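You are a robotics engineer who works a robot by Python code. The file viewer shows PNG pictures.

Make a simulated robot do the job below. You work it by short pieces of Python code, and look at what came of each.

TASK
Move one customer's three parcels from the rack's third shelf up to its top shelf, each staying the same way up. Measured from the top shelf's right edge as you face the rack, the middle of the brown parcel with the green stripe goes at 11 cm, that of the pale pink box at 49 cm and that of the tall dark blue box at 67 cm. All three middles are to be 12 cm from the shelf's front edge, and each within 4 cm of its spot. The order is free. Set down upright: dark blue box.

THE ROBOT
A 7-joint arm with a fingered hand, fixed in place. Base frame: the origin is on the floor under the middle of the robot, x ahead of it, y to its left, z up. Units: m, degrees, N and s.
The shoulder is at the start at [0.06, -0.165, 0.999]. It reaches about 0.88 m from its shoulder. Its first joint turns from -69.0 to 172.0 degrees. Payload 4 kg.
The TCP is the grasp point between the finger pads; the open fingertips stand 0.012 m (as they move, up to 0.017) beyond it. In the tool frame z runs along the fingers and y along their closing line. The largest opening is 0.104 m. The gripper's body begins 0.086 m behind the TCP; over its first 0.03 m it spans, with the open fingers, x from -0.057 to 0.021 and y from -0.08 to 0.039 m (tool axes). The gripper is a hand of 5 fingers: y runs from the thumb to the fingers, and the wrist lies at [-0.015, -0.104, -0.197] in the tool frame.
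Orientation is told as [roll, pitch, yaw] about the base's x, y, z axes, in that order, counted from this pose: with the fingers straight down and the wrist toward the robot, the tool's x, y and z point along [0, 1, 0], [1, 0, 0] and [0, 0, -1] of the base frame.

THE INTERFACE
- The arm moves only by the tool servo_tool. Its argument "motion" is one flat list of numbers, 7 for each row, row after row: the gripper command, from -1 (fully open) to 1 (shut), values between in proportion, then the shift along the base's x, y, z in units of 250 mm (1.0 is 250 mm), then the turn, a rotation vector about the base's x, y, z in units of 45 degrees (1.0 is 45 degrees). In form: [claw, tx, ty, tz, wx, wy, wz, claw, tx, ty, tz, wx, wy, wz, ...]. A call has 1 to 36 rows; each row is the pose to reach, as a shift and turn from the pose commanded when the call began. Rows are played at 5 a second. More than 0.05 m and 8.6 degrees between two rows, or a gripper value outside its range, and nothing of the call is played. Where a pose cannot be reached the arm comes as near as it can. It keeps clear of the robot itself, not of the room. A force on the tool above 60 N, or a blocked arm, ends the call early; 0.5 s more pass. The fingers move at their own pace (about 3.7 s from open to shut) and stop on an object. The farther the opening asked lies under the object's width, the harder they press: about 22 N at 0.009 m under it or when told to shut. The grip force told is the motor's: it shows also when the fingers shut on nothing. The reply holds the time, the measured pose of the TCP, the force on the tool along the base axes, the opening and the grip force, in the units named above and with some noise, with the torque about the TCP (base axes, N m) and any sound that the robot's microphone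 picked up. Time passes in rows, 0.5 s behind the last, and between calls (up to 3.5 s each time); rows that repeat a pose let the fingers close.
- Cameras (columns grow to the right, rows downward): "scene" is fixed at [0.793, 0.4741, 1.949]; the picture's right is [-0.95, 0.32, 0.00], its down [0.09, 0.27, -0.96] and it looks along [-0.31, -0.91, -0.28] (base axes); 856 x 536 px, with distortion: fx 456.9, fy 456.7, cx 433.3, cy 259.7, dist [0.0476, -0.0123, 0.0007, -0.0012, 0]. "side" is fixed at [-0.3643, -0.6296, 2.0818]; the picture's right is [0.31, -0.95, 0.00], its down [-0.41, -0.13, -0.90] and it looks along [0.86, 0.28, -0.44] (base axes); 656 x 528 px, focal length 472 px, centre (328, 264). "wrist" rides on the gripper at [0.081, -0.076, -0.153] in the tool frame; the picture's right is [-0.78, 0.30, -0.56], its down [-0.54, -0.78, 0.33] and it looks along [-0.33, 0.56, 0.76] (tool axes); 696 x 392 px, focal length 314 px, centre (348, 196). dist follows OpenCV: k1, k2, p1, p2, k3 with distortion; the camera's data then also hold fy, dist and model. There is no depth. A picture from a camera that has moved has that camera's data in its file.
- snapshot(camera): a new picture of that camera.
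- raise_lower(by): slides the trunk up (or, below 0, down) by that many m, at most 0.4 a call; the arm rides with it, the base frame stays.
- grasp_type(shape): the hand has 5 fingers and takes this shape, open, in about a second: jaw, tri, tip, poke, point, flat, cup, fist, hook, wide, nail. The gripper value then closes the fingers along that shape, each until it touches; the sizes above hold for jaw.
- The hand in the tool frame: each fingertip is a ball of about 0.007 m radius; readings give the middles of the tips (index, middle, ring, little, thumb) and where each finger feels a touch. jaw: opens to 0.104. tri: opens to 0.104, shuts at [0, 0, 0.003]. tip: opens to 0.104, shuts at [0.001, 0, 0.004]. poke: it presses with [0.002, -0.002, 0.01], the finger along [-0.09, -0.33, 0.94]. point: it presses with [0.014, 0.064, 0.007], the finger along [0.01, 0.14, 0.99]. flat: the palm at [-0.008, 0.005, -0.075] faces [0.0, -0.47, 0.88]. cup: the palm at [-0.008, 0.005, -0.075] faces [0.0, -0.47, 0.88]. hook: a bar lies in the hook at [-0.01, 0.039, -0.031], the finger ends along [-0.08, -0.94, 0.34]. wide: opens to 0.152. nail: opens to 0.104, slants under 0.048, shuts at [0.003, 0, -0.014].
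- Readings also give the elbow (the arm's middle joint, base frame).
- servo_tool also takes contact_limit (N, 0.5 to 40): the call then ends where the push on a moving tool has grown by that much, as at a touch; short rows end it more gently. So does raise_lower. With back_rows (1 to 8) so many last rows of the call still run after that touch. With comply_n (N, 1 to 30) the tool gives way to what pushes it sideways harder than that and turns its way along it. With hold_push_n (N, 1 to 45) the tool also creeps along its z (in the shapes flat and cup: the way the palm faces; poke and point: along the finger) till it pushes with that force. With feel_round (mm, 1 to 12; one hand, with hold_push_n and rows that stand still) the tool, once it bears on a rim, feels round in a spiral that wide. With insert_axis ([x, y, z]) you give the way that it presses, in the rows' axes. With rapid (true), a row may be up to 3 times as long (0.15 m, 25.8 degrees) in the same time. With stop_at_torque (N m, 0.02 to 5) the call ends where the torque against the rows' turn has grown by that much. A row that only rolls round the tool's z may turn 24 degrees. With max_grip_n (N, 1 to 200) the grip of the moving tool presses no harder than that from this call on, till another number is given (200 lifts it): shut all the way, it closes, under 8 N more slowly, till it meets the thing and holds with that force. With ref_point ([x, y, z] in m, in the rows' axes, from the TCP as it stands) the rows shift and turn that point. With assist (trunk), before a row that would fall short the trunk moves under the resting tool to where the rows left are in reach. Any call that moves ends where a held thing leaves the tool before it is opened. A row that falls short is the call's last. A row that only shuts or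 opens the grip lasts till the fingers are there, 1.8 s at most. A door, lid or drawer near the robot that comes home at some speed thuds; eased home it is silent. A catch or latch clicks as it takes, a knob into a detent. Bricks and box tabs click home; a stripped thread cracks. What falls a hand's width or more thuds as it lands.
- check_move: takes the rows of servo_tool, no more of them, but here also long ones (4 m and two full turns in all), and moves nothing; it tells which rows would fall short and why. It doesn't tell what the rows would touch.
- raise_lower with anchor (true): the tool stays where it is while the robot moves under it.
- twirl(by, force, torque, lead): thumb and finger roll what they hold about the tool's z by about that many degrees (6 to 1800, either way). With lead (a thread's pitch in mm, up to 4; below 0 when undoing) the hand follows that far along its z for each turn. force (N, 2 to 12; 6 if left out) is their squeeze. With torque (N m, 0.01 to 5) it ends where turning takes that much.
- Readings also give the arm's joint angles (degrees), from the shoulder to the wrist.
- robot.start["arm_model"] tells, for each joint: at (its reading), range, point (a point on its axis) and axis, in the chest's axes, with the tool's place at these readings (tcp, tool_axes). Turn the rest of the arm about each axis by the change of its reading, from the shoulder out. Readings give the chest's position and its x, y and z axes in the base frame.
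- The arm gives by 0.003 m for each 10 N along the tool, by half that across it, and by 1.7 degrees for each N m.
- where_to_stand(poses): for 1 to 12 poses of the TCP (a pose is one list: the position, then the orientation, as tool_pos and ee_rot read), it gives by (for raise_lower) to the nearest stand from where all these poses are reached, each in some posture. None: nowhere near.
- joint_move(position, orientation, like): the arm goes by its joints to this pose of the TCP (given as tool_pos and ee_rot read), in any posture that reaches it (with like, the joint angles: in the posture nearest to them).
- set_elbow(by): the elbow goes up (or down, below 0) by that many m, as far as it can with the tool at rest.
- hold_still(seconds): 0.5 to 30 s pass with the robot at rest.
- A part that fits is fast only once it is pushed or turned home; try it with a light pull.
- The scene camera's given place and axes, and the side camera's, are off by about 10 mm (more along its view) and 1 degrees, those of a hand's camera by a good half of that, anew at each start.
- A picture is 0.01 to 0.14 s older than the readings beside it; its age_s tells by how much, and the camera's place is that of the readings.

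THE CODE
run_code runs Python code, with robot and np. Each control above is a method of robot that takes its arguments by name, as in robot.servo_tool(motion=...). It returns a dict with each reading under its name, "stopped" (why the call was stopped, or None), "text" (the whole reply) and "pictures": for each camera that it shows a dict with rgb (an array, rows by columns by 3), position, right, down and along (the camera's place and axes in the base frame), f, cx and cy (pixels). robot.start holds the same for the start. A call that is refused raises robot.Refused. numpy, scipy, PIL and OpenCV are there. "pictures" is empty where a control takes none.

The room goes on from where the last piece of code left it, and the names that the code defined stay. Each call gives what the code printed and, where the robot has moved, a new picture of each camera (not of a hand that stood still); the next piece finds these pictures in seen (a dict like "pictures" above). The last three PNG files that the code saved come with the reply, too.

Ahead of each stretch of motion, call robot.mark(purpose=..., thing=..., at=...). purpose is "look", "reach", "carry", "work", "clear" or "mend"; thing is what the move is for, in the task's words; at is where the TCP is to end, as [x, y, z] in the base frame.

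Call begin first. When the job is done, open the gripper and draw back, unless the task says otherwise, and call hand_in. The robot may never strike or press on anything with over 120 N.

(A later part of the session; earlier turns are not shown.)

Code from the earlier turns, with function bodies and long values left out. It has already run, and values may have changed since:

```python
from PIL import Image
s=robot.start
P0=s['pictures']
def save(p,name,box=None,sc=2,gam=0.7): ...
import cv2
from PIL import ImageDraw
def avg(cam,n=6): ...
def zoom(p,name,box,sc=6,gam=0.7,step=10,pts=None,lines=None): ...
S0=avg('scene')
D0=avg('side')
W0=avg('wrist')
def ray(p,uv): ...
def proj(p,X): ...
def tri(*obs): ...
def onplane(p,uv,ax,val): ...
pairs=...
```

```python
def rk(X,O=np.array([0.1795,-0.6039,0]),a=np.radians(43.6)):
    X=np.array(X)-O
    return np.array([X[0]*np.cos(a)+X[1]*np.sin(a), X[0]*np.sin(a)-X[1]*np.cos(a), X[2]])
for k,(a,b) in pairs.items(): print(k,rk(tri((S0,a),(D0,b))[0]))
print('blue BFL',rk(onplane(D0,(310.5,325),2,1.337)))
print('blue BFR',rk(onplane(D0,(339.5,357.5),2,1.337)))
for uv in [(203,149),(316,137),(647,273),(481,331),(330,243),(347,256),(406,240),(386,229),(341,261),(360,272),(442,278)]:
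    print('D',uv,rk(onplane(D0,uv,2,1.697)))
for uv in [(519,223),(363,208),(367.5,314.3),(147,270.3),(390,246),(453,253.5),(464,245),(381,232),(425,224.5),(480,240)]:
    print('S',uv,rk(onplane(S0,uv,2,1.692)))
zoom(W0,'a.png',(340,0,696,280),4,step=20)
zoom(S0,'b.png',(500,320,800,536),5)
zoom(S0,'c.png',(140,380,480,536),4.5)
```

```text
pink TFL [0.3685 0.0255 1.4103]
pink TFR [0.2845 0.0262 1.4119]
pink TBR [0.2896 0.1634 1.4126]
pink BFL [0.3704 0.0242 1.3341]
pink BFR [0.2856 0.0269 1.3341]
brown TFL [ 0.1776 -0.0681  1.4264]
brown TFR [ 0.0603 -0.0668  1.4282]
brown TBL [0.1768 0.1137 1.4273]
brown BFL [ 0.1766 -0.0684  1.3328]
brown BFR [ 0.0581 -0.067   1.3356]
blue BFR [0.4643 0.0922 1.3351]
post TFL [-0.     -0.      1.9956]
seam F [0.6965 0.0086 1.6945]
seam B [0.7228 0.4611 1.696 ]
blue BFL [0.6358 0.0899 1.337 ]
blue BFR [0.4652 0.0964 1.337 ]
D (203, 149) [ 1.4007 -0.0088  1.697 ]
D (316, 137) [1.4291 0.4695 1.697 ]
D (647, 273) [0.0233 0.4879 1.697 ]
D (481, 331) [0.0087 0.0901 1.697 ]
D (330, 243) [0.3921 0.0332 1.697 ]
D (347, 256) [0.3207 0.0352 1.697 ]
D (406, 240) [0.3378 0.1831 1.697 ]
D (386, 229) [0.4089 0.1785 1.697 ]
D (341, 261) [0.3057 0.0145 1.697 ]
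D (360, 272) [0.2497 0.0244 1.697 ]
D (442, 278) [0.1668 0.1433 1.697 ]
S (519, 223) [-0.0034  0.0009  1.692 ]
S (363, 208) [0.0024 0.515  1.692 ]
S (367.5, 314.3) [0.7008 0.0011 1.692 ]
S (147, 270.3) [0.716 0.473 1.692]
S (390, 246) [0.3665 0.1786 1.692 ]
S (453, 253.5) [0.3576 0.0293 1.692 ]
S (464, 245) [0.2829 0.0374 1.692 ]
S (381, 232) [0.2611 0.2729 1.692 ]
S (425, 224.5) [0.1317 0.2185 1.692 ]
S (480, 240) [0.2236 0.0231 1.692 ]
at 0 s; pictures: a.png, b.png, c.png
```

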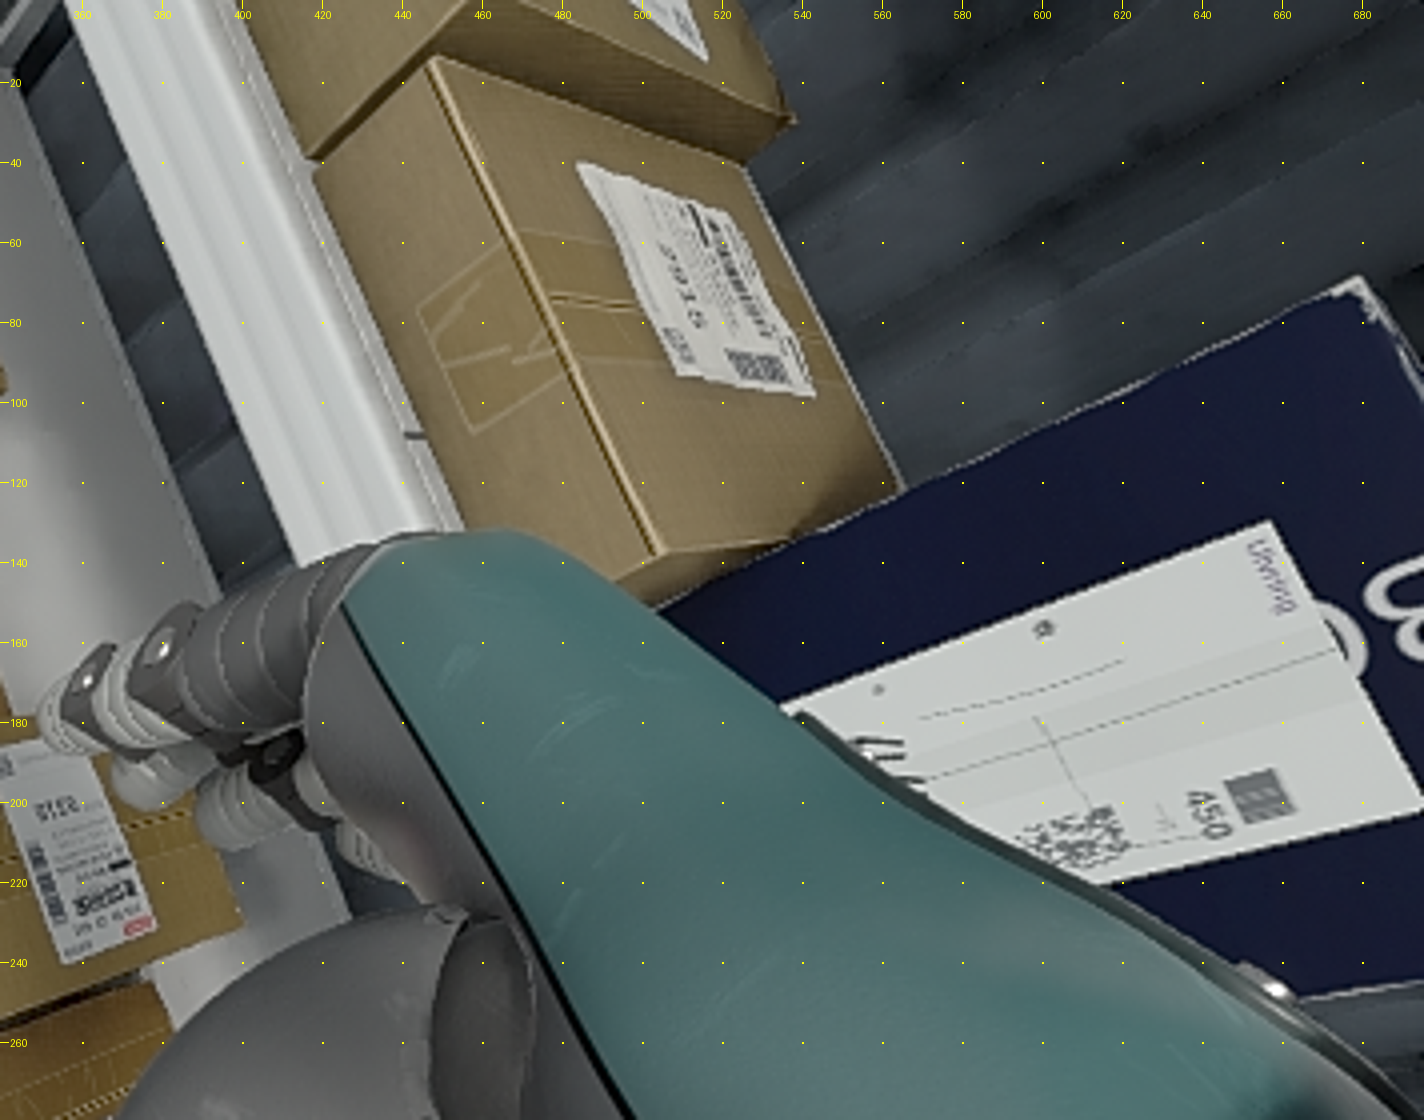

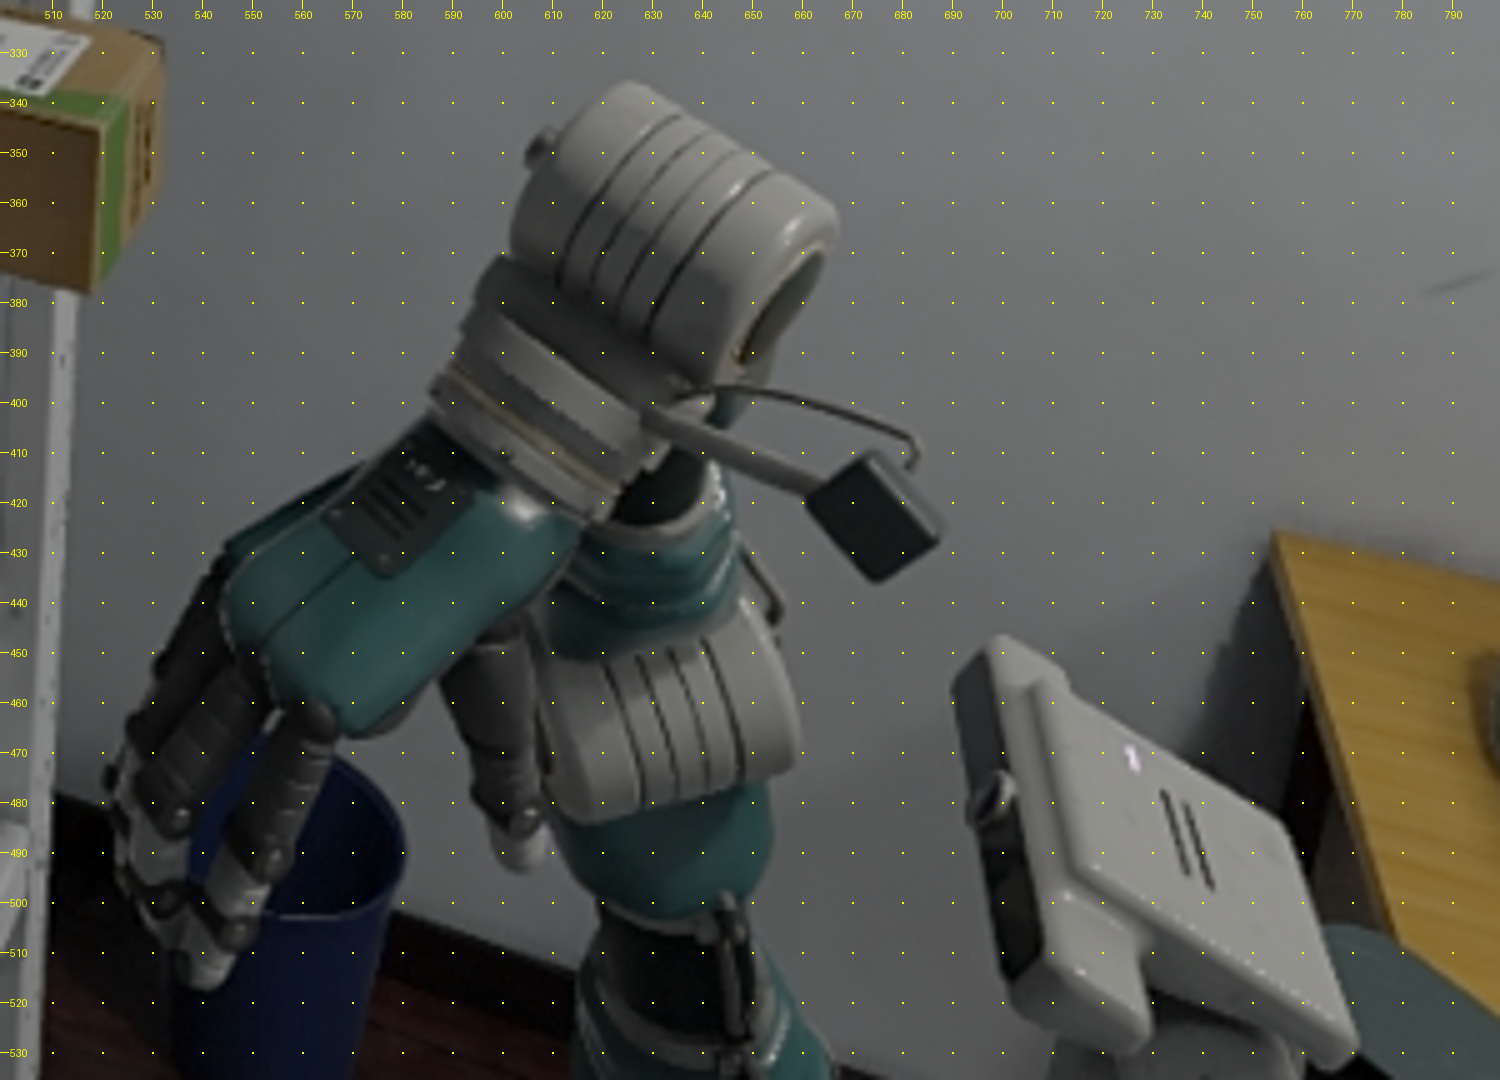

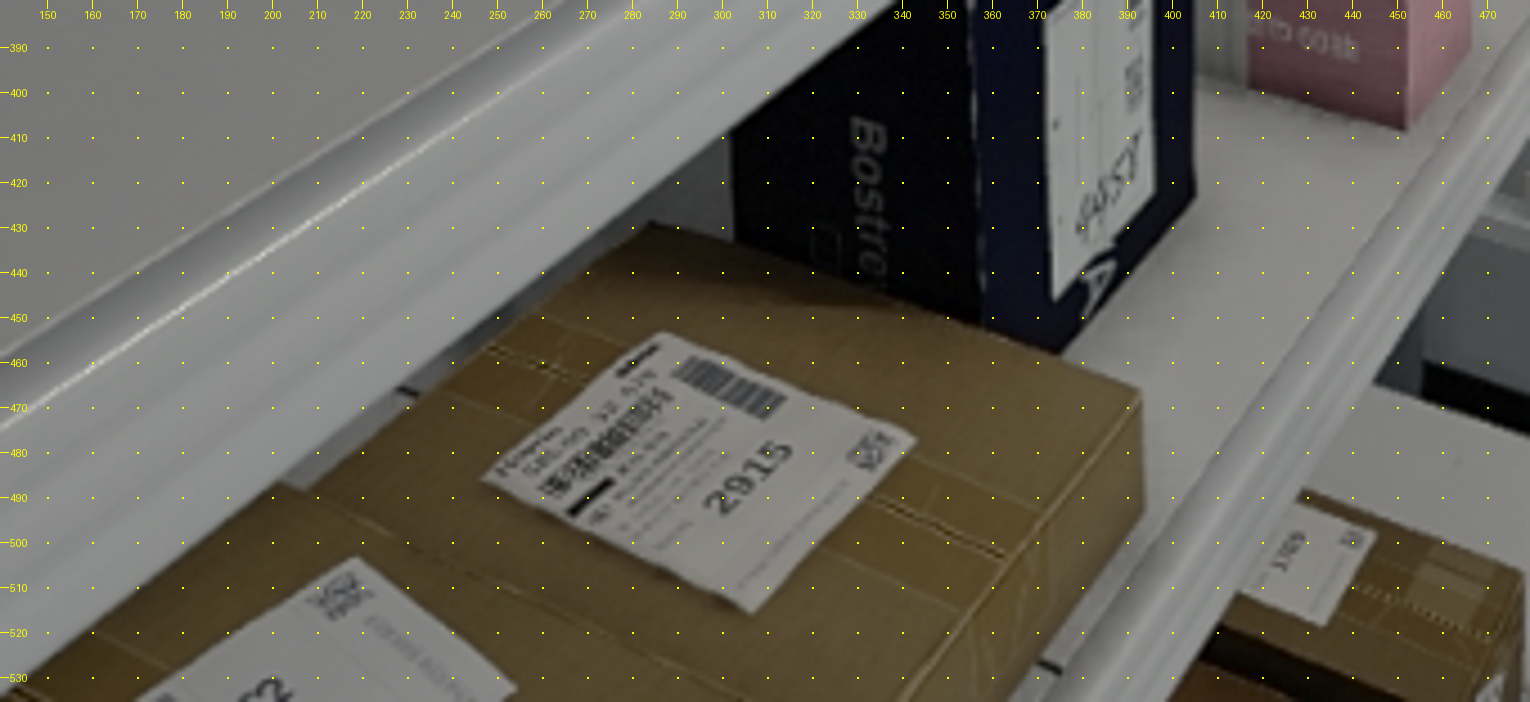

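```python
zoom(D0,'a.png',(255,255,395,375),10)
zoom(S0,'b.png',(0,250,260,536),4.5)
zoom(W0,'c.png',(250,140,460,392),5)
```

```text
at 0 s; pictures: a.png, b.png, c.png
```

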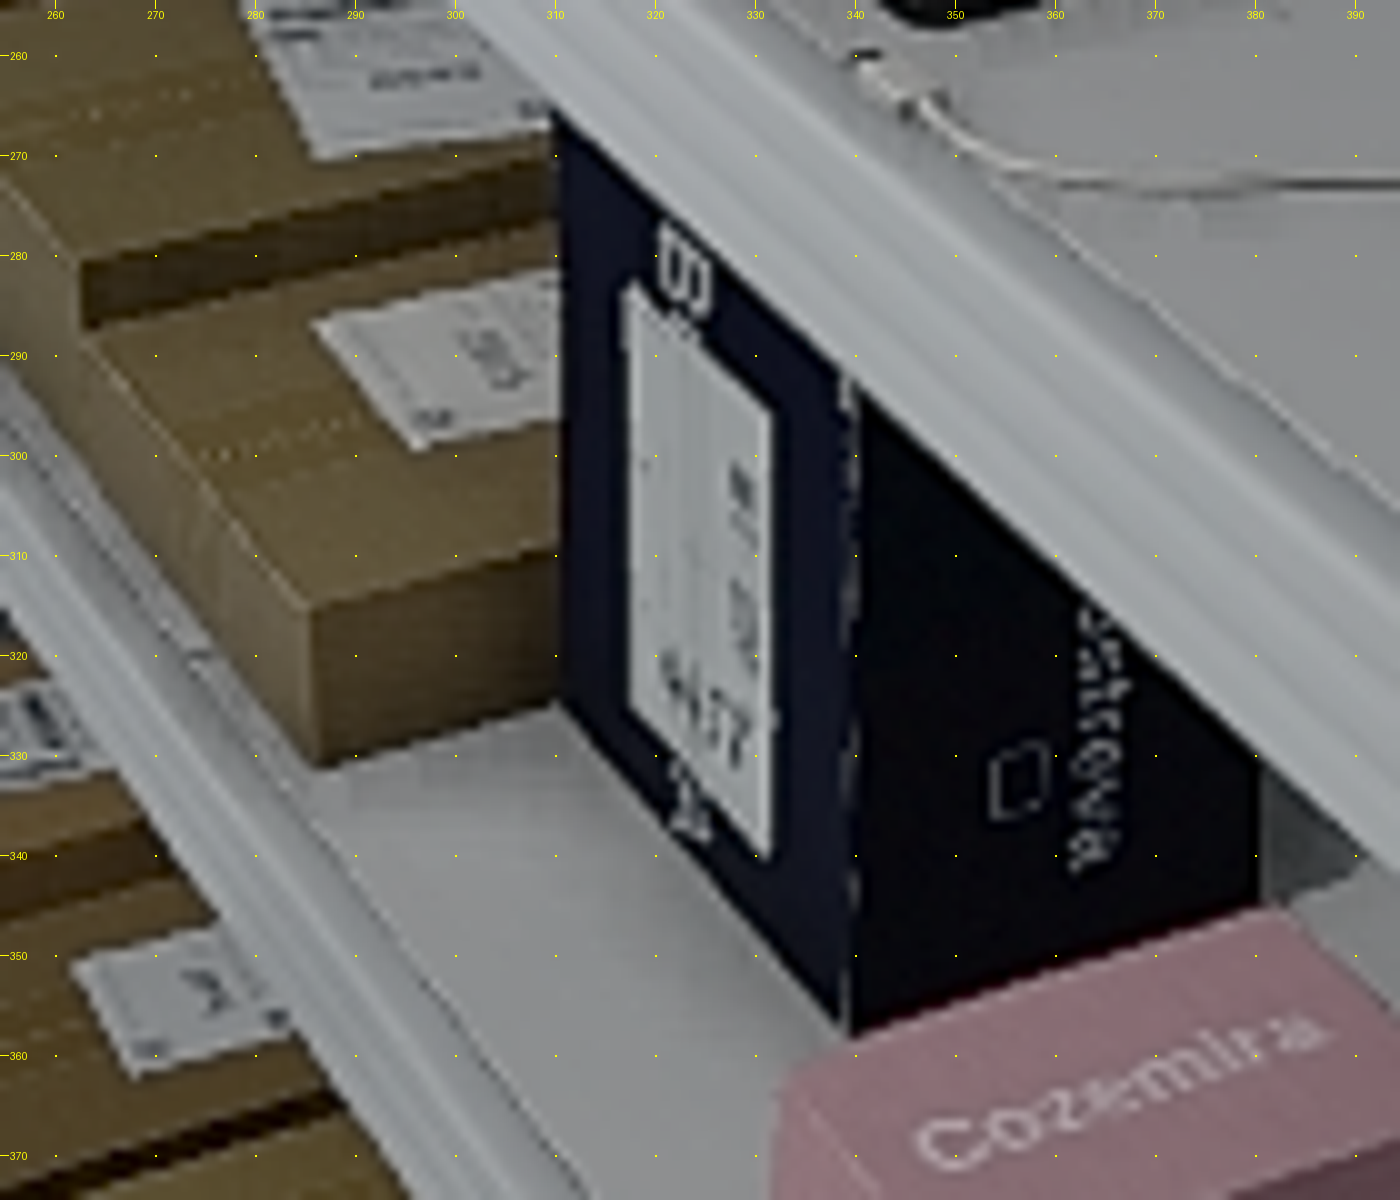

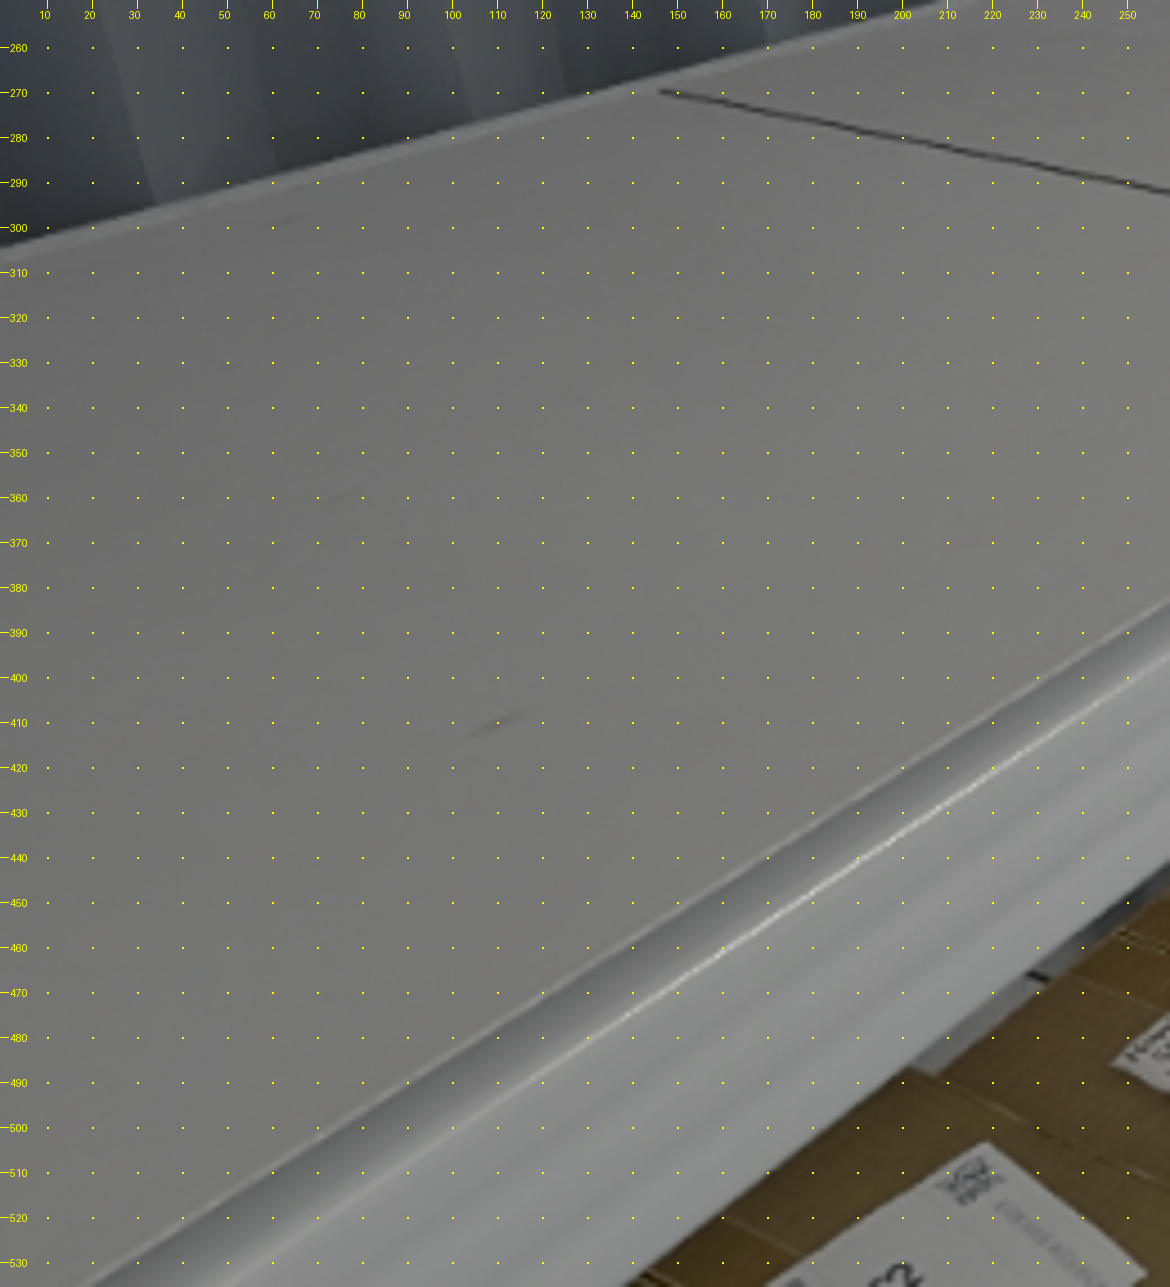

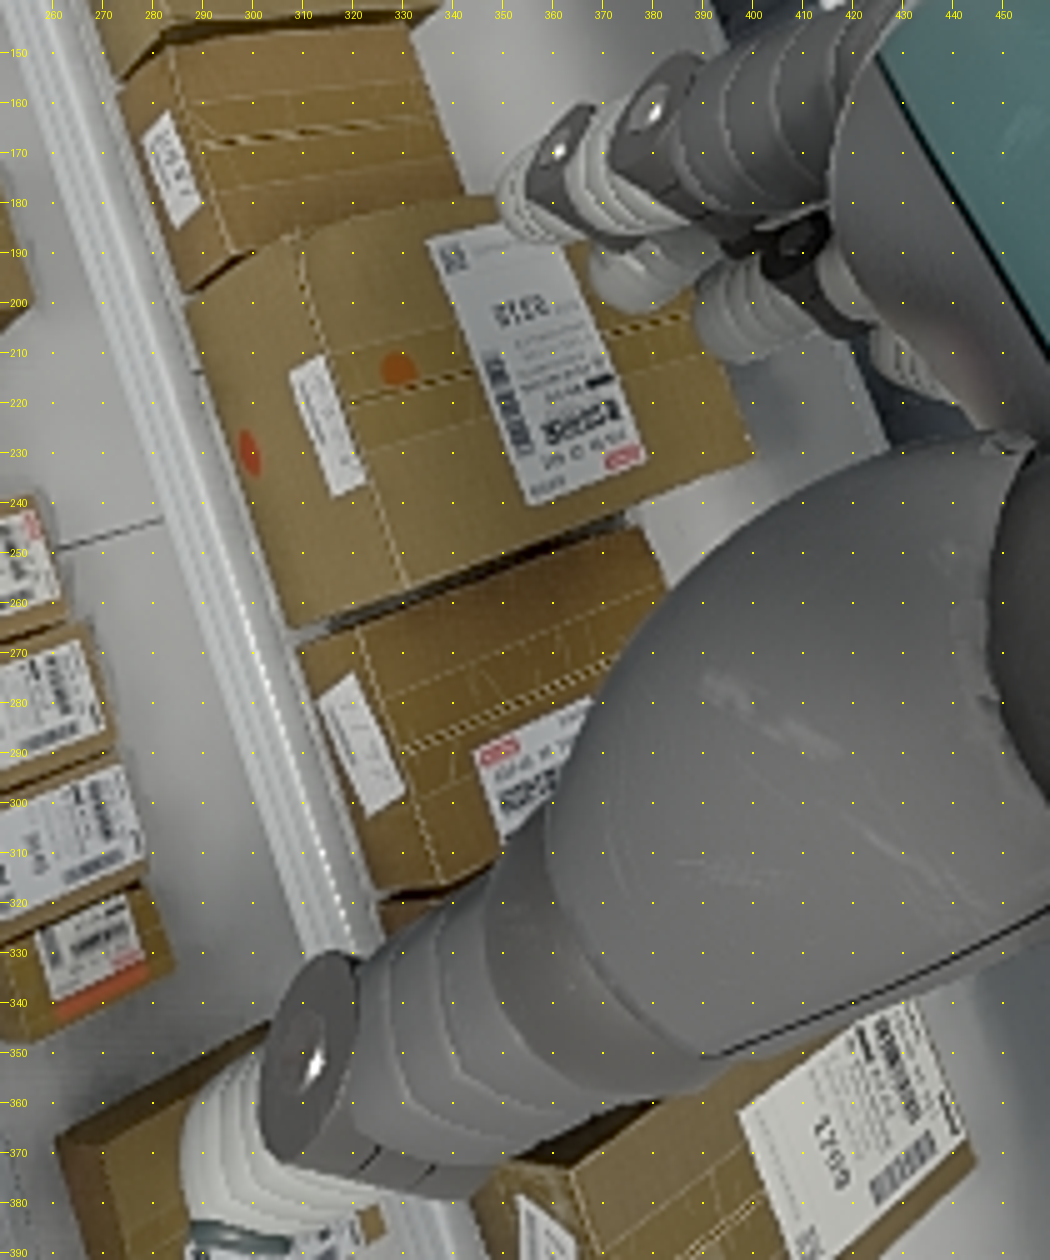

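```python
from scipy.spatial.transform import Rotation as Rot
from scipy.optimize import least_squares
R0=np.array([[0,1,0],[1,0,0],[0,0,-1.]]).T
def Rtool(r): return Rot.from_euler('xyz',r['ee_rot'],degrees=True).as_matrix()@R0
def t2b(r,p): return np.array(r['tool_pos'])+Rtool(r)@np.array(p)
def c2b(r,p): return np.array(r['chest position'])+np.array(r['chest axes']).T@np.array(p)
PAR={}; PRI={}
def par(n,v,s=None):
    PAR[n]=np.atleast_1d(np.array(v,float))
    if s is not None: PRI[n]=(PAR[n].copy(),np.array(s,float))
par('cS',np.zeros(6),[.008,.008,.015,.012,.012,.012]); par('cD',np.zeros(6),[.008,.008,.015,.012,.012,.012]); par('cW',np.zeros(6),[.004,.004,.007,.007,.007,.007])
par('rack',[0.1795,-0.6039,np.radians(42)]); par('z3',1.335); par('z4',1.695); par('L',1.4); par('nb',0.012); par('Dp',0.5); par('zp',2.0)
VIEWS={'S':('cS',S0),'D':('cD',D0),'W':('cW',W0)}
def corr(p,c):
    q=dict(p); A=np.stack([p['right'],p['down'],p['along']],1)
    U,_,Vt=np.linalg.svd(A);A=U@Vt
    q['position']=np.array(p['position'])+A@c[:3]
    A=A@Rot.from_rotvec(c[3:]).as_matrix()
    q['right'],q['down'],q['along']=A.T
    return q
def r2b(P,x):
    ox,oy,a=P['rack']; u,n,z=[float(np.squeeze(t)) for t in x]
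    return np.array([ox+u*np.cos(a)+n*np.sin(a),oy+u*np.sin(a)-n*np.cos(a),z])
def b2r(P,X):
    ox,oy,a=P['rack']; return rk(X,np.array([ox,oy,0]),a)
# boxes: pose (u,n,yaw), dims (w,d,h)
par('pink',[.327,.095,0]);par('pinkD',[.084,.137,.077])
par('brown',[.118,.023,0]);par('brownD',[.117,.182,.094])
par('blue',[.55,.15,0]);par('blueD',[.17,.12,.2])
def corner(P,b,code,z='z3',dims=None):
    u,n,y=P[b]; w,d,h=P[dims or b+'D']
    du=w/2*(1 if code[2]=='L' else -1); dn=d/2*(1 if code[1]=='B' else -1)
    return r2b(P,(u+du*np.cos(y)+dn*np.sin(y), n-du*np.sin(y)+dn*np.cos(y), P[z][0]+(h if code[0]=='T' else 0)))
OBS=[]; LIN=[]
def ob(f,sig=0.7,**kw):
    for v,uv in kw.items(): OBS.append((f,v,np.array(uv,float),sig))
def ln(f,g,v,uvs,sig=0.7):
    for uv in uvs: LIN.append((f,g,v,np.array(uv,float),sig))
def C(b,code,**k): return lambda P:corner(P,b,code,**k)
def free(name,sig=0.7,**kw):
    par(name,tri(*[(VIEWS[v][1],uv) for v,uv in kw.items()])[0]); ob(lambda P:P[name],sig,**kw)
for k,(a,b) in pairs.items():
    w=k.split()
    if w[0] in('pink','brown','blue'): ob(C(*w),S=a,D=b)
ob(C('pink','TBL'),D=(381.5,345)); ob(C('pink','BBR'),D=(401.5,391.5))
ob(C('brown','TBR'),S=(471,314))
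ob(C('blue','TFL'),1.2,S=(355,379),W=(679,69)); ob(C('blue','TFR'),S=(403.5,339.5)); ob(C('blue','BFL'),D=(310.3,325))
ln(C('blue','TBL'),C('blue','BBL'),'S',[(301.5,410),(302.5,432)]); ln(C('blue','TBR'),C('blue','BBR'),'D',[(380.5,332),(380.3,343)])
ln(C('blue','TFL'),C('blue','BFL'),'W',[(504,151),(565,121.5),(620,96)],1.2); ln(C('blue','TFR'),C('blue','BFR'),'W',[(665,249),(694,244.7)],1.2)
ln(C('blue','TFL'),C('blue','BFL'),'S',[(357.7,448)]); ln(C('blue','TFL'),C('blue','BFL'),'D',[(310,268)]); ln(C('blue','TFR'),C('blue','BFR'),'D',[(339.5,294)])
RP=lambda f:(lambda P:r2b(P,f(P)))
ob(RP(lambda P:(0,0,P['zp'])),S=(525.7,104.7),D=(460.5,122.5))
ob(RP(lambda P:(0,P['Dp'],P['zp'])),S=(359.3,107.5))
ob(RP(lambda P:(P['L'],0,P['zp'])),D=(185.5,62.3)); ob(RP(lambda P:(P['L'],P['Dp'],P['zp'])),D=(315,58.5))
ob(RP(lambda P:(P['L']/2,P['nb'],P['z4'])),S=(367.5,314.3)); ob(RP(lambda P:(P['L']/2,P['Dp']-P['nb'],P['z4'])),S=(146,269.7))
ln(RP(lambda P:(P['L']/2,0,P['z4'])),RP(lambda P:(P['L']/2,.5,P['z4'])),'D',[(272,200),(312,194),(350,188),(408,179)])
ob(RP(lambda P:(P['L']/2,P['nb'],P['z3'])),S=(375.3,528.8),W=(440.5,108),D=(273.3,320))
ob(RP(lambda P:(0,P['Dp'],P['z4'])),1.0,S=(363,208),D=(649.5,269.5)); ob(RP(lambda P:(P['L'],P['Dp'],P['z4'])),1.0,D=(316.3,136.7))
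ln(RP(lambda P:(0,0,P['z4'])),RP(lambda P:(0,.5,P['z4'])),'D',[(481,331),(640,274)],1.5)
ln(RP(lambda P:(0,0,P['z4'])),RP(lambda P:(0,.5,P['z4'])),'S',[(380,209.5),(503,220.8)])
ln(RP(lambda P:(P['L'],0,P['z4'])),RP(lambda P:(P['L'],.5,P['z4'])),'D',[(208,147.8),(305,137.7)])
ln(RP(lambda P:(0,P['nb'],P['z4'])),RP(lambda P:(1,P['nb'],P['z4'])),'S',[(20,534),(120,470.5),(250,388),(470,248.7)])
ln(RP(lambda P:(0,P['nb'],P['z4'])),RP(lambda P:(1,P['nb'],P['z4'])),'D',[(214,160),(230,173),(380,292),(433,336)])
ln(RP(lambda P:(0,0,1)),RP(lambda P:(0,0,2)),'D',[(452.5,190),(443,275),(427,405),(415.5,520)],1.0)
ln(RP(lambda P:(0,0,1)),RP(lambda P:(0,0,2)),'S',[(514.3,305),(510.3,385),(506.3,475)],1.0)
free('n1',S=(393,466.3),W=(504,137.5),D=(285.7,315.5)); free('n2',S=(343,477),W=(509,93),D=(296,299.5)); free('n3',S=(306.5,515.5),W=(483.5,40),D=(285.7,286.7))
free('n4',S=(287,453),W=(543,98)); free('l1',S=(371.5,383),W=(657,129.5),D=(317,282.5)); free('l2',S=(373.5,446.5),D=(317.3,325)); free('l3',S=(394.5,363),D=(331.8,296)); free('l4',S=(396,423),D=(331.3,340.5))
par('nbr',[.64,.02]); ob(RP(lambda P:(P['nbr'][0],P['nbr'][1],P['z3'])),S=(394,493),D=(286.3,331.5))
free('o1',1.0,W=(329,213.5),D=(295,421.5)); free('o2',1.0,W=(334.7,187.7),D=(299.5,406)); free('o3',1.0,W=(355.3,240.5),D=(318.5,433.5))
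free('o4',1.0,W=(397.3,361.5),D=(369.5,510))
s0=robot.start
ob(lambda P:t2b(s0,s0['fingertips'][4]),1.5,S=(603.5,489.5)); ob(lambda P:t2b(s0,s0['fingertips'][0]),1.5,S=(540.5,513))
ob(lambda P:t2b(s0,s0['fingertips'][0]),3,W=(357,179)); ob(lambda P:t2b(s0,s0['fingertips'][1]),3,W=(377,193)); ob(lambda P:t2b(s0,s0['fingertips'][2]),3,W=(397,203))
AM=s0['arm_model']
par('t6',[.05,-.04]); par('t4',.06)
ob(lambda P:c2b(s0,np.array(AM['point'][5])+P['t6'][0]*np.array(AM['axis'][5])),2.5,S=(607.5,349.5),D=(167.5,301.5))
ob(lambda P:c2b(s0,np.array(AM['point'][5])+P['t6'][1]*np.array(AM['axis'][5])),2.5,S=(655.5,381))
ob(lambda P:c2b(s0,np.array(AM['point'][3])+P['t4'][0]*np.array(AM['axis'][3])),2,D=(160.5,477.5))
free('h1',S=(732,477.5),D=(79.3,500.3))
OBS=OBS[:-2]; del PAR['h1']
EXTRA=[]
def solve(verbose=True):
    names=list(PAR); x0=np.concatenate([PAR[n] for n in names]); idx=np.cumsum([0]+[len(PAR[n]) for n in names])
    un=lambda x:{n:x[idx[i]:idx[i+1]] for i,n in enumerate(names)}
    def res(x):
        P=un(x); V={v:corr(p,P[c]) for v,(c,p) in VIEWS.items()}; r=[]
        for f,v,uv,s in OBS: r+=list((proj(V[v],f(P))[0]-uv)/s)
        for f,g,v,uv,s in LIN:
            o,d=ray(V[v],uv); nn=np.cross(f(P)-o,g(P)-o); r.append(nn@d/np.linalg.norm(nn)*V[v]['f']/s)
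        for n,(m,s) in PRI.items(): r+=list((P[n]-m)/s)
        for f in EXTRA: r+=list(np.atleast_1d(f(P)))
        return np.array(r)
    so=least_squares(res,x0,loss='soft_l1',f_scale=1.5,x_scale=0.01)
    P=un(so.x); sd=un(np.sqrt(np.diag(np.linalg.pinv(so.jac.T@so.jac))))
    for n in names:
        PAR[n]=P[n]
        if verbose: print(n,P[n],'+-',sd[n])
    r=so.fun; print('rms',np.sqrt(np.mean(r**2)))
    for i,(f,v,uv,s) in enumerate(OBS):
        if np.abs(r[2*i:2*i+2]).max()>1.8: print('obs',v,uv,r[2*i:2*i+2]*s)
    for i,(f,g,v,uv,s) in enumerate(LIN):
        if abs(r[2*len(OBS)+i])>1.8: print('lin',v,uv,r[2*len(OBS)+i]*s)
solve()
print(np.degrees(PAR['rack'][2])); print([ (k,b2r(PAR,PAR[k])) for k in ['n1','n2','l1','l3']])
```

```text
cS [ 0.003  -0.0058  0.0131  0.0022  0.0001 -0.0009] +- [0.0039 0.0029 0.0053 0.0015 0.0046 0.002 ]
cD [-0.0002 -0.0021 -0.011  -0.0025 -0.0012  0.0016] +- [0.005  0.0024 0.0082 0.0011 0.0043 0.0026]
cW [ 0.003  -0.0005  0.0054  0.0004  0.0063 -0.002 ] +- [0.0016 0.0016 0.0027 0.0051 0.0047 0.0049]
rack [ 0.1804 -0.6048  0.7897] +- [0.0038 0.0045 0.0047]
z3 [1.3404] +- [0.0019]
z4 [1.7021] +- [0.0024]
L [1.3975] +- [0.0105]
nb [0.0149] +- [0.0013]
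Dp [0.4955] +- [0.0042]
zp [2.0004] +- [0.0042]
pink [0.3185 0.0991 0.0049] +- [0.0028 0.0014 0.0086]
pinkD [0.0847 0.1363 0.0774] +- [0.0016 0.0016 0.0011]
brown [ 0.1095  0.0225 -0.0228] +- [0.0019 0.0012 0.0066]
brownD [0.1171 0.1807 0.0934] +- [0.0017 0.0019 0.0012]
blue [0.537  0.162  0.0032] +- [0.0042 0.0018 0.0084]
blueD [0.1691 0.1241 0.1974] +- [0.0018 0.0017 0.0018]
n1 [ 0.6394 -0.1776  1.3934] +- [0.0026 0.0024 0.0018]
n2 [ 0.7227 -0.1769  1.3984] +- [0.0031 0.0026 0.0019]
n3 [ 0.7836 -0.1196  1.3973] +- [0.0034 0.0025 0.002 ]
n4 [ 0.8068 -0.2658  1.398 ] +- [0.0037 0.0035 0.0022]
l1 [ 0.6541 -0.2669  1.504 ] +- [0.0027 0.0029 0.0019]
l2 [ 0.6548 -0.266   1.3712] +- [0.0029 0.0031 0.0023]
l3 [ 0.5972 -0.325   1.5037] +- [0.0027 0.0033 0.0021]
l4 [ 0.5975 -0.3234  1.3695] +- [0.0027 0.0033 0.0023]
nbr [0.6259 0.0247] +- [0.0049 0.0017]
o1 [ 0.6793 -0.1759  0.9687] +- [0.0054 0.0033 0.007 ]
o2 [ 0.7483 -0.1645  0.9691] +- [0.0064 0.0035 0.0074]
o3 [ 0.658  -0.2635  0.9661] +- [0.0051 0.0037 0.0066]
o4 [ 0.463  -0.4742  0.9474] +- [0.0039 0.0044 0.006 ]
t6 [ 0.046  -0.0322] +- [0.0038 0.0036]
t4 [0.0465] +- [0.0048]
rms 0.545414006512141
obs D [649.5 269.5] [3.1539 1.447 ]
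45.24564216573741
[('n1', array([0.6265, 0.0251, 1.3934])), ('n2', array([0.6857, 0.0838, 1.3984])), ('l1', array([0.5735, 0.0985, 1.504 ])), ('l3', array([0.4921, 0.099 , 1.5037]))]
at 0 s; pictures: none, as the robot has not moved
```

```python
def cams(): return {v:corr(p,PAR[c]) for v,(c,p) in VIEWS.items()}
V=cams()
def b2t(r,X): return Rtool(r).T@(np.array(X)-np.array(r['tool_pos']))
for k,a,b in [('thumb IP',(604.5,482.5),(312.5,353)),('idx DIP',(547,505.5),(361,169.5)),('idx PIP',(554.5,491.5),(380.3,162))]:
    X,e=tri((V['S'],a),(V['W'],b)); print(k,b2t(s0,X),e)
def ontool(r,p,uv,x):
    o,d=ray(p,uv); o=b2t(r,o); d=Rtool(r).T@d
    return o+d*(x-o[0])/d[0]
for k,uv,x in [('idx MCP',(562,465),.012),('palm corner',(570,467),.02),('palm edge',(587,455),.02),('palm edge',(603,443),.02),('thumb base',(597,450),0.0),('thumb inner',(588,457),0),('thumb inner',(594,478),0),('thumb outer',(607,455),0),('thumb outer',(607.5,478),0)]:
    print(k,ontool(s0,V['S'],uv,x))
def onr(p,uv,ax,val):
    o,d=ray(p,uv); a=b2r(PAR,o); b=b2r(PAR,o+d)-a
    return a+b*(val-a[ax])/b[ax]
print('beam bottom',onr(V['S'],(517,241),1,0),onr(V['S'],(302,408),1,0),onr(V['D'],(310,266),1,0),onr(V['D'],(428,372),1,0))
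print('board bottom',onr(V['D'],(560,312),0,0))
for uv in [(330,243),(347,256),(406,240),(386,229),(341,261),(360,272),(400,273),(442,278)]:
    print('D',uv,onr(V['D'],uv,2,1.704))
for uv in [(390,246),(453,253.5),(464,245),(381,232),(400,226.5),(425,224.5),(440,226),(455,233),(480,240)]:
    print('S',uv,onr(V['S'],uv,2,1.704))
print('shoulder',b2r(PAR,[.06,-.165,1]),'tcp',b2r(PAR,s0['tool_pos']))
print('head',tri((V['S'],(726,471)),(V['D'],(88.5,497))),tri((V['S'],(698,479)),(V['D'],(114,478))))
print('cross bar',onr(V['S'],(450,149),0,-0.01),onr(V['S'],(450,158),0,-0.01))
```

```text
thumb IP [ 0.009  -0.0532 -0.0202] [array([-0.3, -0.3]), array([-1.4,  0. ])]
idx DIP [ 0.0144  0.0518 -0.0137] [array([-0.2, -0.3]), array([-0.6, -0. ])]
idx PIP [ 0.0167  0.0425 -0.0379] [array([-0.2, -0.4]), array([-1.1, -0.1])]
idx MCP [ 0.012   0.0292 -0.0755]
palm corner [ 0.02    0.0213 -0.0765]
palm edge [ 0.02   -0.0065 -0.0898]
palm edge [ 0.02   -0.0328 -0.1039]
thumb base [-0.     -0.0411 -0.0745]
thumb inner [-0.     -0.0257 -0.0658]
thumb inner [ 0.     -0.041  -0.0235]
thumb outer [ 0.     -0.0611 -0.0605]
thumb outer [ 0.     -0.0671 -0.0164]
beam bottom [0.004  0.     1.6517] [0.8509 0.     1.6525] [0.4022 0.     1.6487] [0.0062 0.     1.6527]
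board bottom [0.     0.2579 1.6831]
D (330, 243) [0.3776 0.0347 1.704 ]
D (347, 256) [0.3068 0.0348 1.704 ]
D (406, 240) [0.3188 0.1816 1.704 ]
D (386, 229) [0.3893 0.1789 1.704 ]
D (341, 261) [0.2926 0.0139 1.704 ]
D (360, 272) [0.2368 0.0223 1.704 ]
D (400, 273) [0.2005 0.0837 1.704 ]
D (442, 278) [0.1508 0.1377 1.704 ]
S (390, 246) [0.373  0.1753 1.704 ]
S (453, 253.5) [0.3686 0.0305 1.704 ]
S (464, 245) [0.2954 0.0365 1.704 ]
S (381, 232) [0.2673 0.2643 1.704 ]
S (400, 226.5) [0.1924 0.2546 1.704 ]
S (425, 224.5) [0.1423 0.2086 1.704 ]
S (440, 226) [0.1418 0.1656 1.704 ]
S (455, 233) [0.1982 0.0995 1.704 ]
S (480, 240) [0.2378 0.0212 1.704 ]
shoulder [ 0.2275 -0.3952  1.    ] tcp [ 0.5647 -0.2568  1.3976]
head (array([ 0.0458, -0.0402,  1.3383]), [array([0.1, 0. ]), array([ 0., -0.])]) (array([ 0.0999, -0.0484,  1.3282]), [array([0.3, 0.1]), array([ 0.3, -0.1])])
cross bar [-0.01    0.2072  1.8884] [-0.01    0.2069  1.8641]
at 0 s; pictures: none, as the robot has not moved
```

```python
AP=np.array(AM['point']);AX=np.array(AM['axis']);AX/=np.linalg.norm(AX,axis=1)[:,None];Q0=np.array(AM['at']);RG=np.array(AM['range'])
def fk(q,h=0.9993):
    R=np.eye(3);t=np.zeros(3);pts=[];axs=[]
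    for i in range(7):
        pts.append(R@AP[i]+t);axs.append(R@AX[i])
        Ri=Rot.from_rotvec(AX[i]*np.radians(q[i]-Q0[i])).as_matrix()
        t=t+R@(AP[i]-Ri@AP[i]);R=R@Ri
    off=np.array([0,-0.0012,h])
    return R@np.array(AM['tcp'])+t+off,R@np.array(AM['tool_axes']).T,np.array(pts)+off,np.array(axs)
def ik(p,R,q,h,it=60):
    q=np.array(q,float)
    for k in range(it):
        a,B,pts,axs=fk(q,h)
        e=np.r_[p-a,0.3*Rot.from_matrix(R@B.T).as_rotvec()]
        if np.linalg.norm(e)<2e-4:break
        J=np.vstack([np.cross(axs,a-pts).T,0.3*axs.T])
        for _ in range(3):
            dq=np.degrees(J.T@np.linalg.solve(J@J.T+1e-4*np.eye(6),e))
            bad=((q<=RG[:,0])&(dq<0))|((q>=RG[:,1])&(dq>0))
            if not bad.any():break
            J[:,bad]=0
        q=np.clip(q+dq*min(1,20/max(1e-9,np.abs(dq).max())),RG[:,0],RG[:,1])
    return q,np.linalg.norm(e)
def axes():
    a=PAR['rack'][2]; return np.array([np.cos(a),np.sin(a),0]),np.array([np.sin(a),-np.cos(a),0]),np.array([0,0,1.])
def Rr(yaw=0,pitch=0,roll=0):
    # tool z along rack depth, x up, thumb left; yaw to the left, pitch down, roll about tool z
    U,N,Z=axes(); B=np.stack([Z,-U,N],1)
    return Rot.from_rotvec(Z*np.radians(yaw)).as_matrix()@Rot.from_rotvec(U*np.radians(pitch)).as_matrix()@B@Rot.from_rotvec([0,0,np.radians(roll)]).as_matrix()
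B=lambda *x:r2b(PAR,x if len(x)==3 else x[0])
K=lambda X:b2r(PAR,X)
def eul(R): return Rot.from_matrix(R@R0.T).as_euler('xyz',degrees=True)
rng=np.random.default_rng(0)
def family(p,R,h,n=40):
    out=[]
    for i in range(n):
        q,e=ik(p,R,rng.uniform(RG[:,0],RG[:,1]),h)
        if e<1e-3 and not any(np.abs(q-o).max()<20 for o in out): out.append(q)
    out.sort(key=lambda q:q[2])
    for q in out: print('  ',np.round(q),'elbow',np.round(K(fk(q,h)[2][3]),2),'wrist',np.round(K(fk(q,h)[2][5]),2))
for name,p,R,h in [('pink',B(.3185,.05,1.405),Rr(0,8),1.0),('pink top',B(.49,.075,1.767),Rr(0,8),1.39),('blue',B(.46,.162,1.48),Rr(90,0),1.03),('blue top',B(.595,.12,1.845),Rr(90,0),1.41),('brown under',B(.11,-.045,1.39),Rr(0,-5,90),1.02)]:
    print(name,eul(R)); family(p,R,h)
```

```text
pink [  82.        0.     -134.7544]
   [ 170.   35. -135.   82. -127.  115.  -26.] elbow [ 0.14 -0.22  1.28] wrist [ 0.42 -0.15  1.42]
   [ 170.   35. -135.   82.   53. -115.  154.] elbow [ 0.14 -0.22  1.28] wrist [ 0.42 -0.15  1.42]
   [107.  23. -23.  82. 125. 114. -92.] elbow [ 0.35 -0.1   1.11] wrist [ 0.42 -0.15  1.42]
   [ 104.   15.  -13.   82.  -65. -107.   83.] elbow [ 0.39 -0.11  1.1 ] wrist [ 0.42 -0.15  1.42]
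   [ 103.    2.    3.   82.   99.   94. -101.] elbow [ 0.45 -0.15  1.1 ] wrist [ 0.42 -0.15  1.42]
   [112. -22.  37.  82.  68.  66. -98.] elbow [ 0.51 -0.27  1.14] wrist [ 0.42 -0.15  1.42]
   [ 113.  -23.   39.   82. -114.  -65.   83.] elbow [ 0.51 -0.28  1.14] wrist [ 0.42 -0.15  1.42]
   [  -8.  147.   41.   82.   56. -113.  155.] elbow [ 0.14 -0.23  1.29] wrist [ 0.42 -0.15  1.42]
   [  -8.  147.   41.   82. -124.  113.  -25.] elbow [ 0.14 -0.23  1.29] wrist [ 0.42 -0.15  1.42]
pink top [  82.        0.     -134.7544]
   [ 153.    9. -147.   56. -109.  105.  -18.] elbow [ 0.32 -0.25  1.68] wrist [ 0.59 -0.12  1.78]
   [ 148.   14. -131.   56.   56. -112.  159.] elbow [ 0.31 -0.22  1.67] wrist [ 0.59 -0.12  1.78]
   [ 146.   16. -126.   56. -130.  114.  -23.] elbow [ 0.31 -0.2   1.66] wrist [ 0.59 -0.12  1.78]
   [ 108.    8.  -33.   56.  -53. -114.  112.] elbow [ 0.42 -0.14  1.51] wrist [ 0.59 -0.12  1.78]
   [105.   2. -19.  56. 113. 107. -71.] elbow [ 0.45 -0.16  1.5 ] wrist [ 0.59 -0.12  1.78]
   [ 104.   -3.   -8.   56.  -78. -102.  107.] elbow [ 0.47 -0.18  1.49] wrist [ 0.59 -0.12  1.78]
   [104. -12.   9.  56.  85.  93. -74.] elbow [ 0.5  -0.22  1.49] wrist [ 0.59 -0.12  1.78]
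   [ 105.  -17.   20.   56. -106.  -87.  107.] elbow [ 0.51 -0.24  1.49] wrist [ 0.59 -0.12  1.78]
   [108. -23.  33.  56.  63.  81. -70.] elbow [ 0.52 -0.27  1.5 ] wrist [ 0.59 -0.12  1.78]
   [153. -23. 147.  56. -43.  73. -26.] elbow [ 0.42 -0.37  1.67] wrist [ 0.59 -0.12  1.78]
blue [ 90.       0.     -44.7544]
   [ 159.   43. -138.   43.  -32.   42. -115.] elbow [ 0.14 -0.16  1.26] wrist [0.26 0.06 1.46]
   [ 153.   47. -119.   43.  129.  -46.   71.] elbow [ 0.15 -0.14  1.24] wrist [0.26 0.06 1.46]
   [ 130.   47.  -61.   43.  -96.   61. -103.] elbow [ 0.19 -0.1   1.2 ] wrist [0.26 0.06 1.46]
   [125.  44. -44.  43.  72. -66.  76.] elbow [ 0.21 -0.09  1.19] wrist [0.26 0.06 1.46]
   [118.  34. -12.  43.  46. -76.  70.] elbow [ 0.26 -0.09  1.18] wrist [0.26 0.06 1.46]
   [ 118.   32.   -5.   43. -140.   78. -112.] elbow [ 0.27 -0.1   1.18] wrist [0.26 0.06 1.46]
   [122.  18.  33.  43.   2. -83.  53.] elbow [ 0.33 -0.13  1.21] wrist [0.26 0.06 1.47]
   [ -20.  138.   36.   43.  -25.   41. -118.] elbow [ 0.15 -0.17  1.27] wrist [0.26 0.06 1.46]
   [-21. 138.  39.  43. 152. -41.  64.] elbow [ 0.14 -0.17  1.27] wrist [0.26 0.06 1.46]
   [ -28.  133.   61.   43.  -51.   46. -109.] elbow [ 0.15 -0.14  1.24] wrist [0.26 0.06 1.46]
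   [ 130.   10.   62.   43.  153.   81. -139.] elbow [ 0.35 -0.17  1.25] wrist [0.26 0.06 1.46]
   [-31. 132.  71.  43. 120. -48.  74.] elbow [ 0.15 -0.14  1.23] wrist [0.26 0.06 1.46]
   [137.   8.  79.  43. -44. -77.  35.] elbow [ 0.34 -0.19  1.28] wrist [0.26 0.06 1.47]
   [ 139.    7.   85.   43.  131.   75. -147.] elbow [ 0.33 -0.2   1.29] wrist [0.26 0.06 1.46]
   [ -39.  131.   91.   43.  -76.   53. -104.] elbow [ 0.16 -0.12  1.22] wrist [0.26 0.06 1.46]
   [146.   8. 103.  43. -66. -69.  29.] elbow [ 0.31 -0.22  1.31] wrist [0.26 0.06 1.46]
   [-54. 135. 131.  43.  75. -65.  76.] elbow [ 0.2  -0.1   1.19] wrist [0.26 0.06 1.46]
blue top [ 90.       0.     -44.7544]
   [ 156.   32. -145.   51.  147.  -27.   80.] elbow [ 0.2  -0.18  1.67] wrist [0.4  0.02 1.83]
   [ 149.   38. -123.   51.  -61.   34.  -88.] elbow [ 0.2  -0.15  1.64] wrist [0.4  0.02 1.83]
   [ 149.   38. -122.   51.  118.  -34.   92.] elbow [ 0.2  -0.15  1.64] wrist [0.4  0.02 1.83]
   [137.  41. -94.  51.  94. -43.  97.] elbow [ 0.21 -0.12  1.61] wrist [0.4  0.02 1.83]
   [ 116.   34.  -42.   51. -122.   62.  -89.] elbow [ 0.28 -0.09  1.55] wrist [0.4  0.02 1.83]
   [111.  27. -21.  51.  43. -69.  85.] elbow [ 0.32 -0.09  1.54] wrist [0.4  0.02 1.83]
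   [ 111.   25.  -17.   51. -140.   70.  -97.] elbow [ 0.33 -0.1   1.54] wrist [0.4  0.02 1.83]
   [-25. 147.  38.  51. -38.  28. -98.] elbow [ 0.2  -0.18  1.67] wrist [0.4  0.02 1.83]
   [-25. 147.  38.  51. 142. -28.  82.] elbow [ 0.2  -0.18  1.67] wrist [0.4  0.02 1.83]
   [ 118.   -2.   48.   51.  163.   76. -128.] elbow [ 0.43 -0.19  1.58] wrist [0.4  0.02 1.83]
   [-32. 142.  61.  51. -65.  35. -87.] elbow [ 0.2  -0.15  1.64] wrist [0.4  0.02 1.83]
   [123.  -6.  61.  51. -28. -74.  46.] elbow [ 0.43 -0.21  1.6 ] wrist [0.4  0.02 1.83]
   [-36. 140.  71.  51. 106. -38.  95.] elbow [ 0.2  -0.13  1.63] wrist [0.4  0.02 1.83]
   [-46. 139.  93.  51. -91.  46. -83.] elbow [ 0.22 -0.11  1.6 ] wrist [0.4  0.02 1.83]
   [ 150.   -4.  125.   51.  101.   51. -153.] elbow [ 0.36 -0.27  1.7 ] wrist [0.4  0.02 1.83]
   [152.  -3. 131.  51. -85. -48.  27.] elbow [ 0.35 -0.28  1.71] wrist [0.4  0.02 1.83]
   [-65. 147. 142.  51.  56. -63.  90.] elbow [ 0.28 -0.09  1.55] wrist [0.4  0.02 1.83]
brown under [180.      85.     -44.7544]
   [  44.  147.    3.   91.  110.  -89. -147.] elbow [-0.03 -0.4   1.24] wrist [ 0.13 -0.25  1.48]
   [ 42. 137.  16.  91. -80. 100.  36.] elbow [-0.04 -0.34  1.22] wrist [ 0.12 -0.25  1.48]
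   [ 135.    2.   28.   91.  -86. -115.  119.] elbow [ 0.37 -0.22  1.27] wrist [ 0.13 -0.25  1.48]
   [139.  -4.  36.  91.  87. 108. -62.] elbow [ 0.38 -0.25  1.29] wrist [ 0.12 -0.25  1.48]
   [ 32. 124.  38.  91. -94. 115.  37.] elbow [-0.03 -0.27  1.2 ] wrist [ 0.12 -0.25  1.48]
   [155. -18.  61.  91.  66.  86. -56.] elbow [ 0.38 -0.37  1.32] wrist [ 0.12 -0.25  1.48]
at 0 s; pictures: none, as the robot has not moved
```

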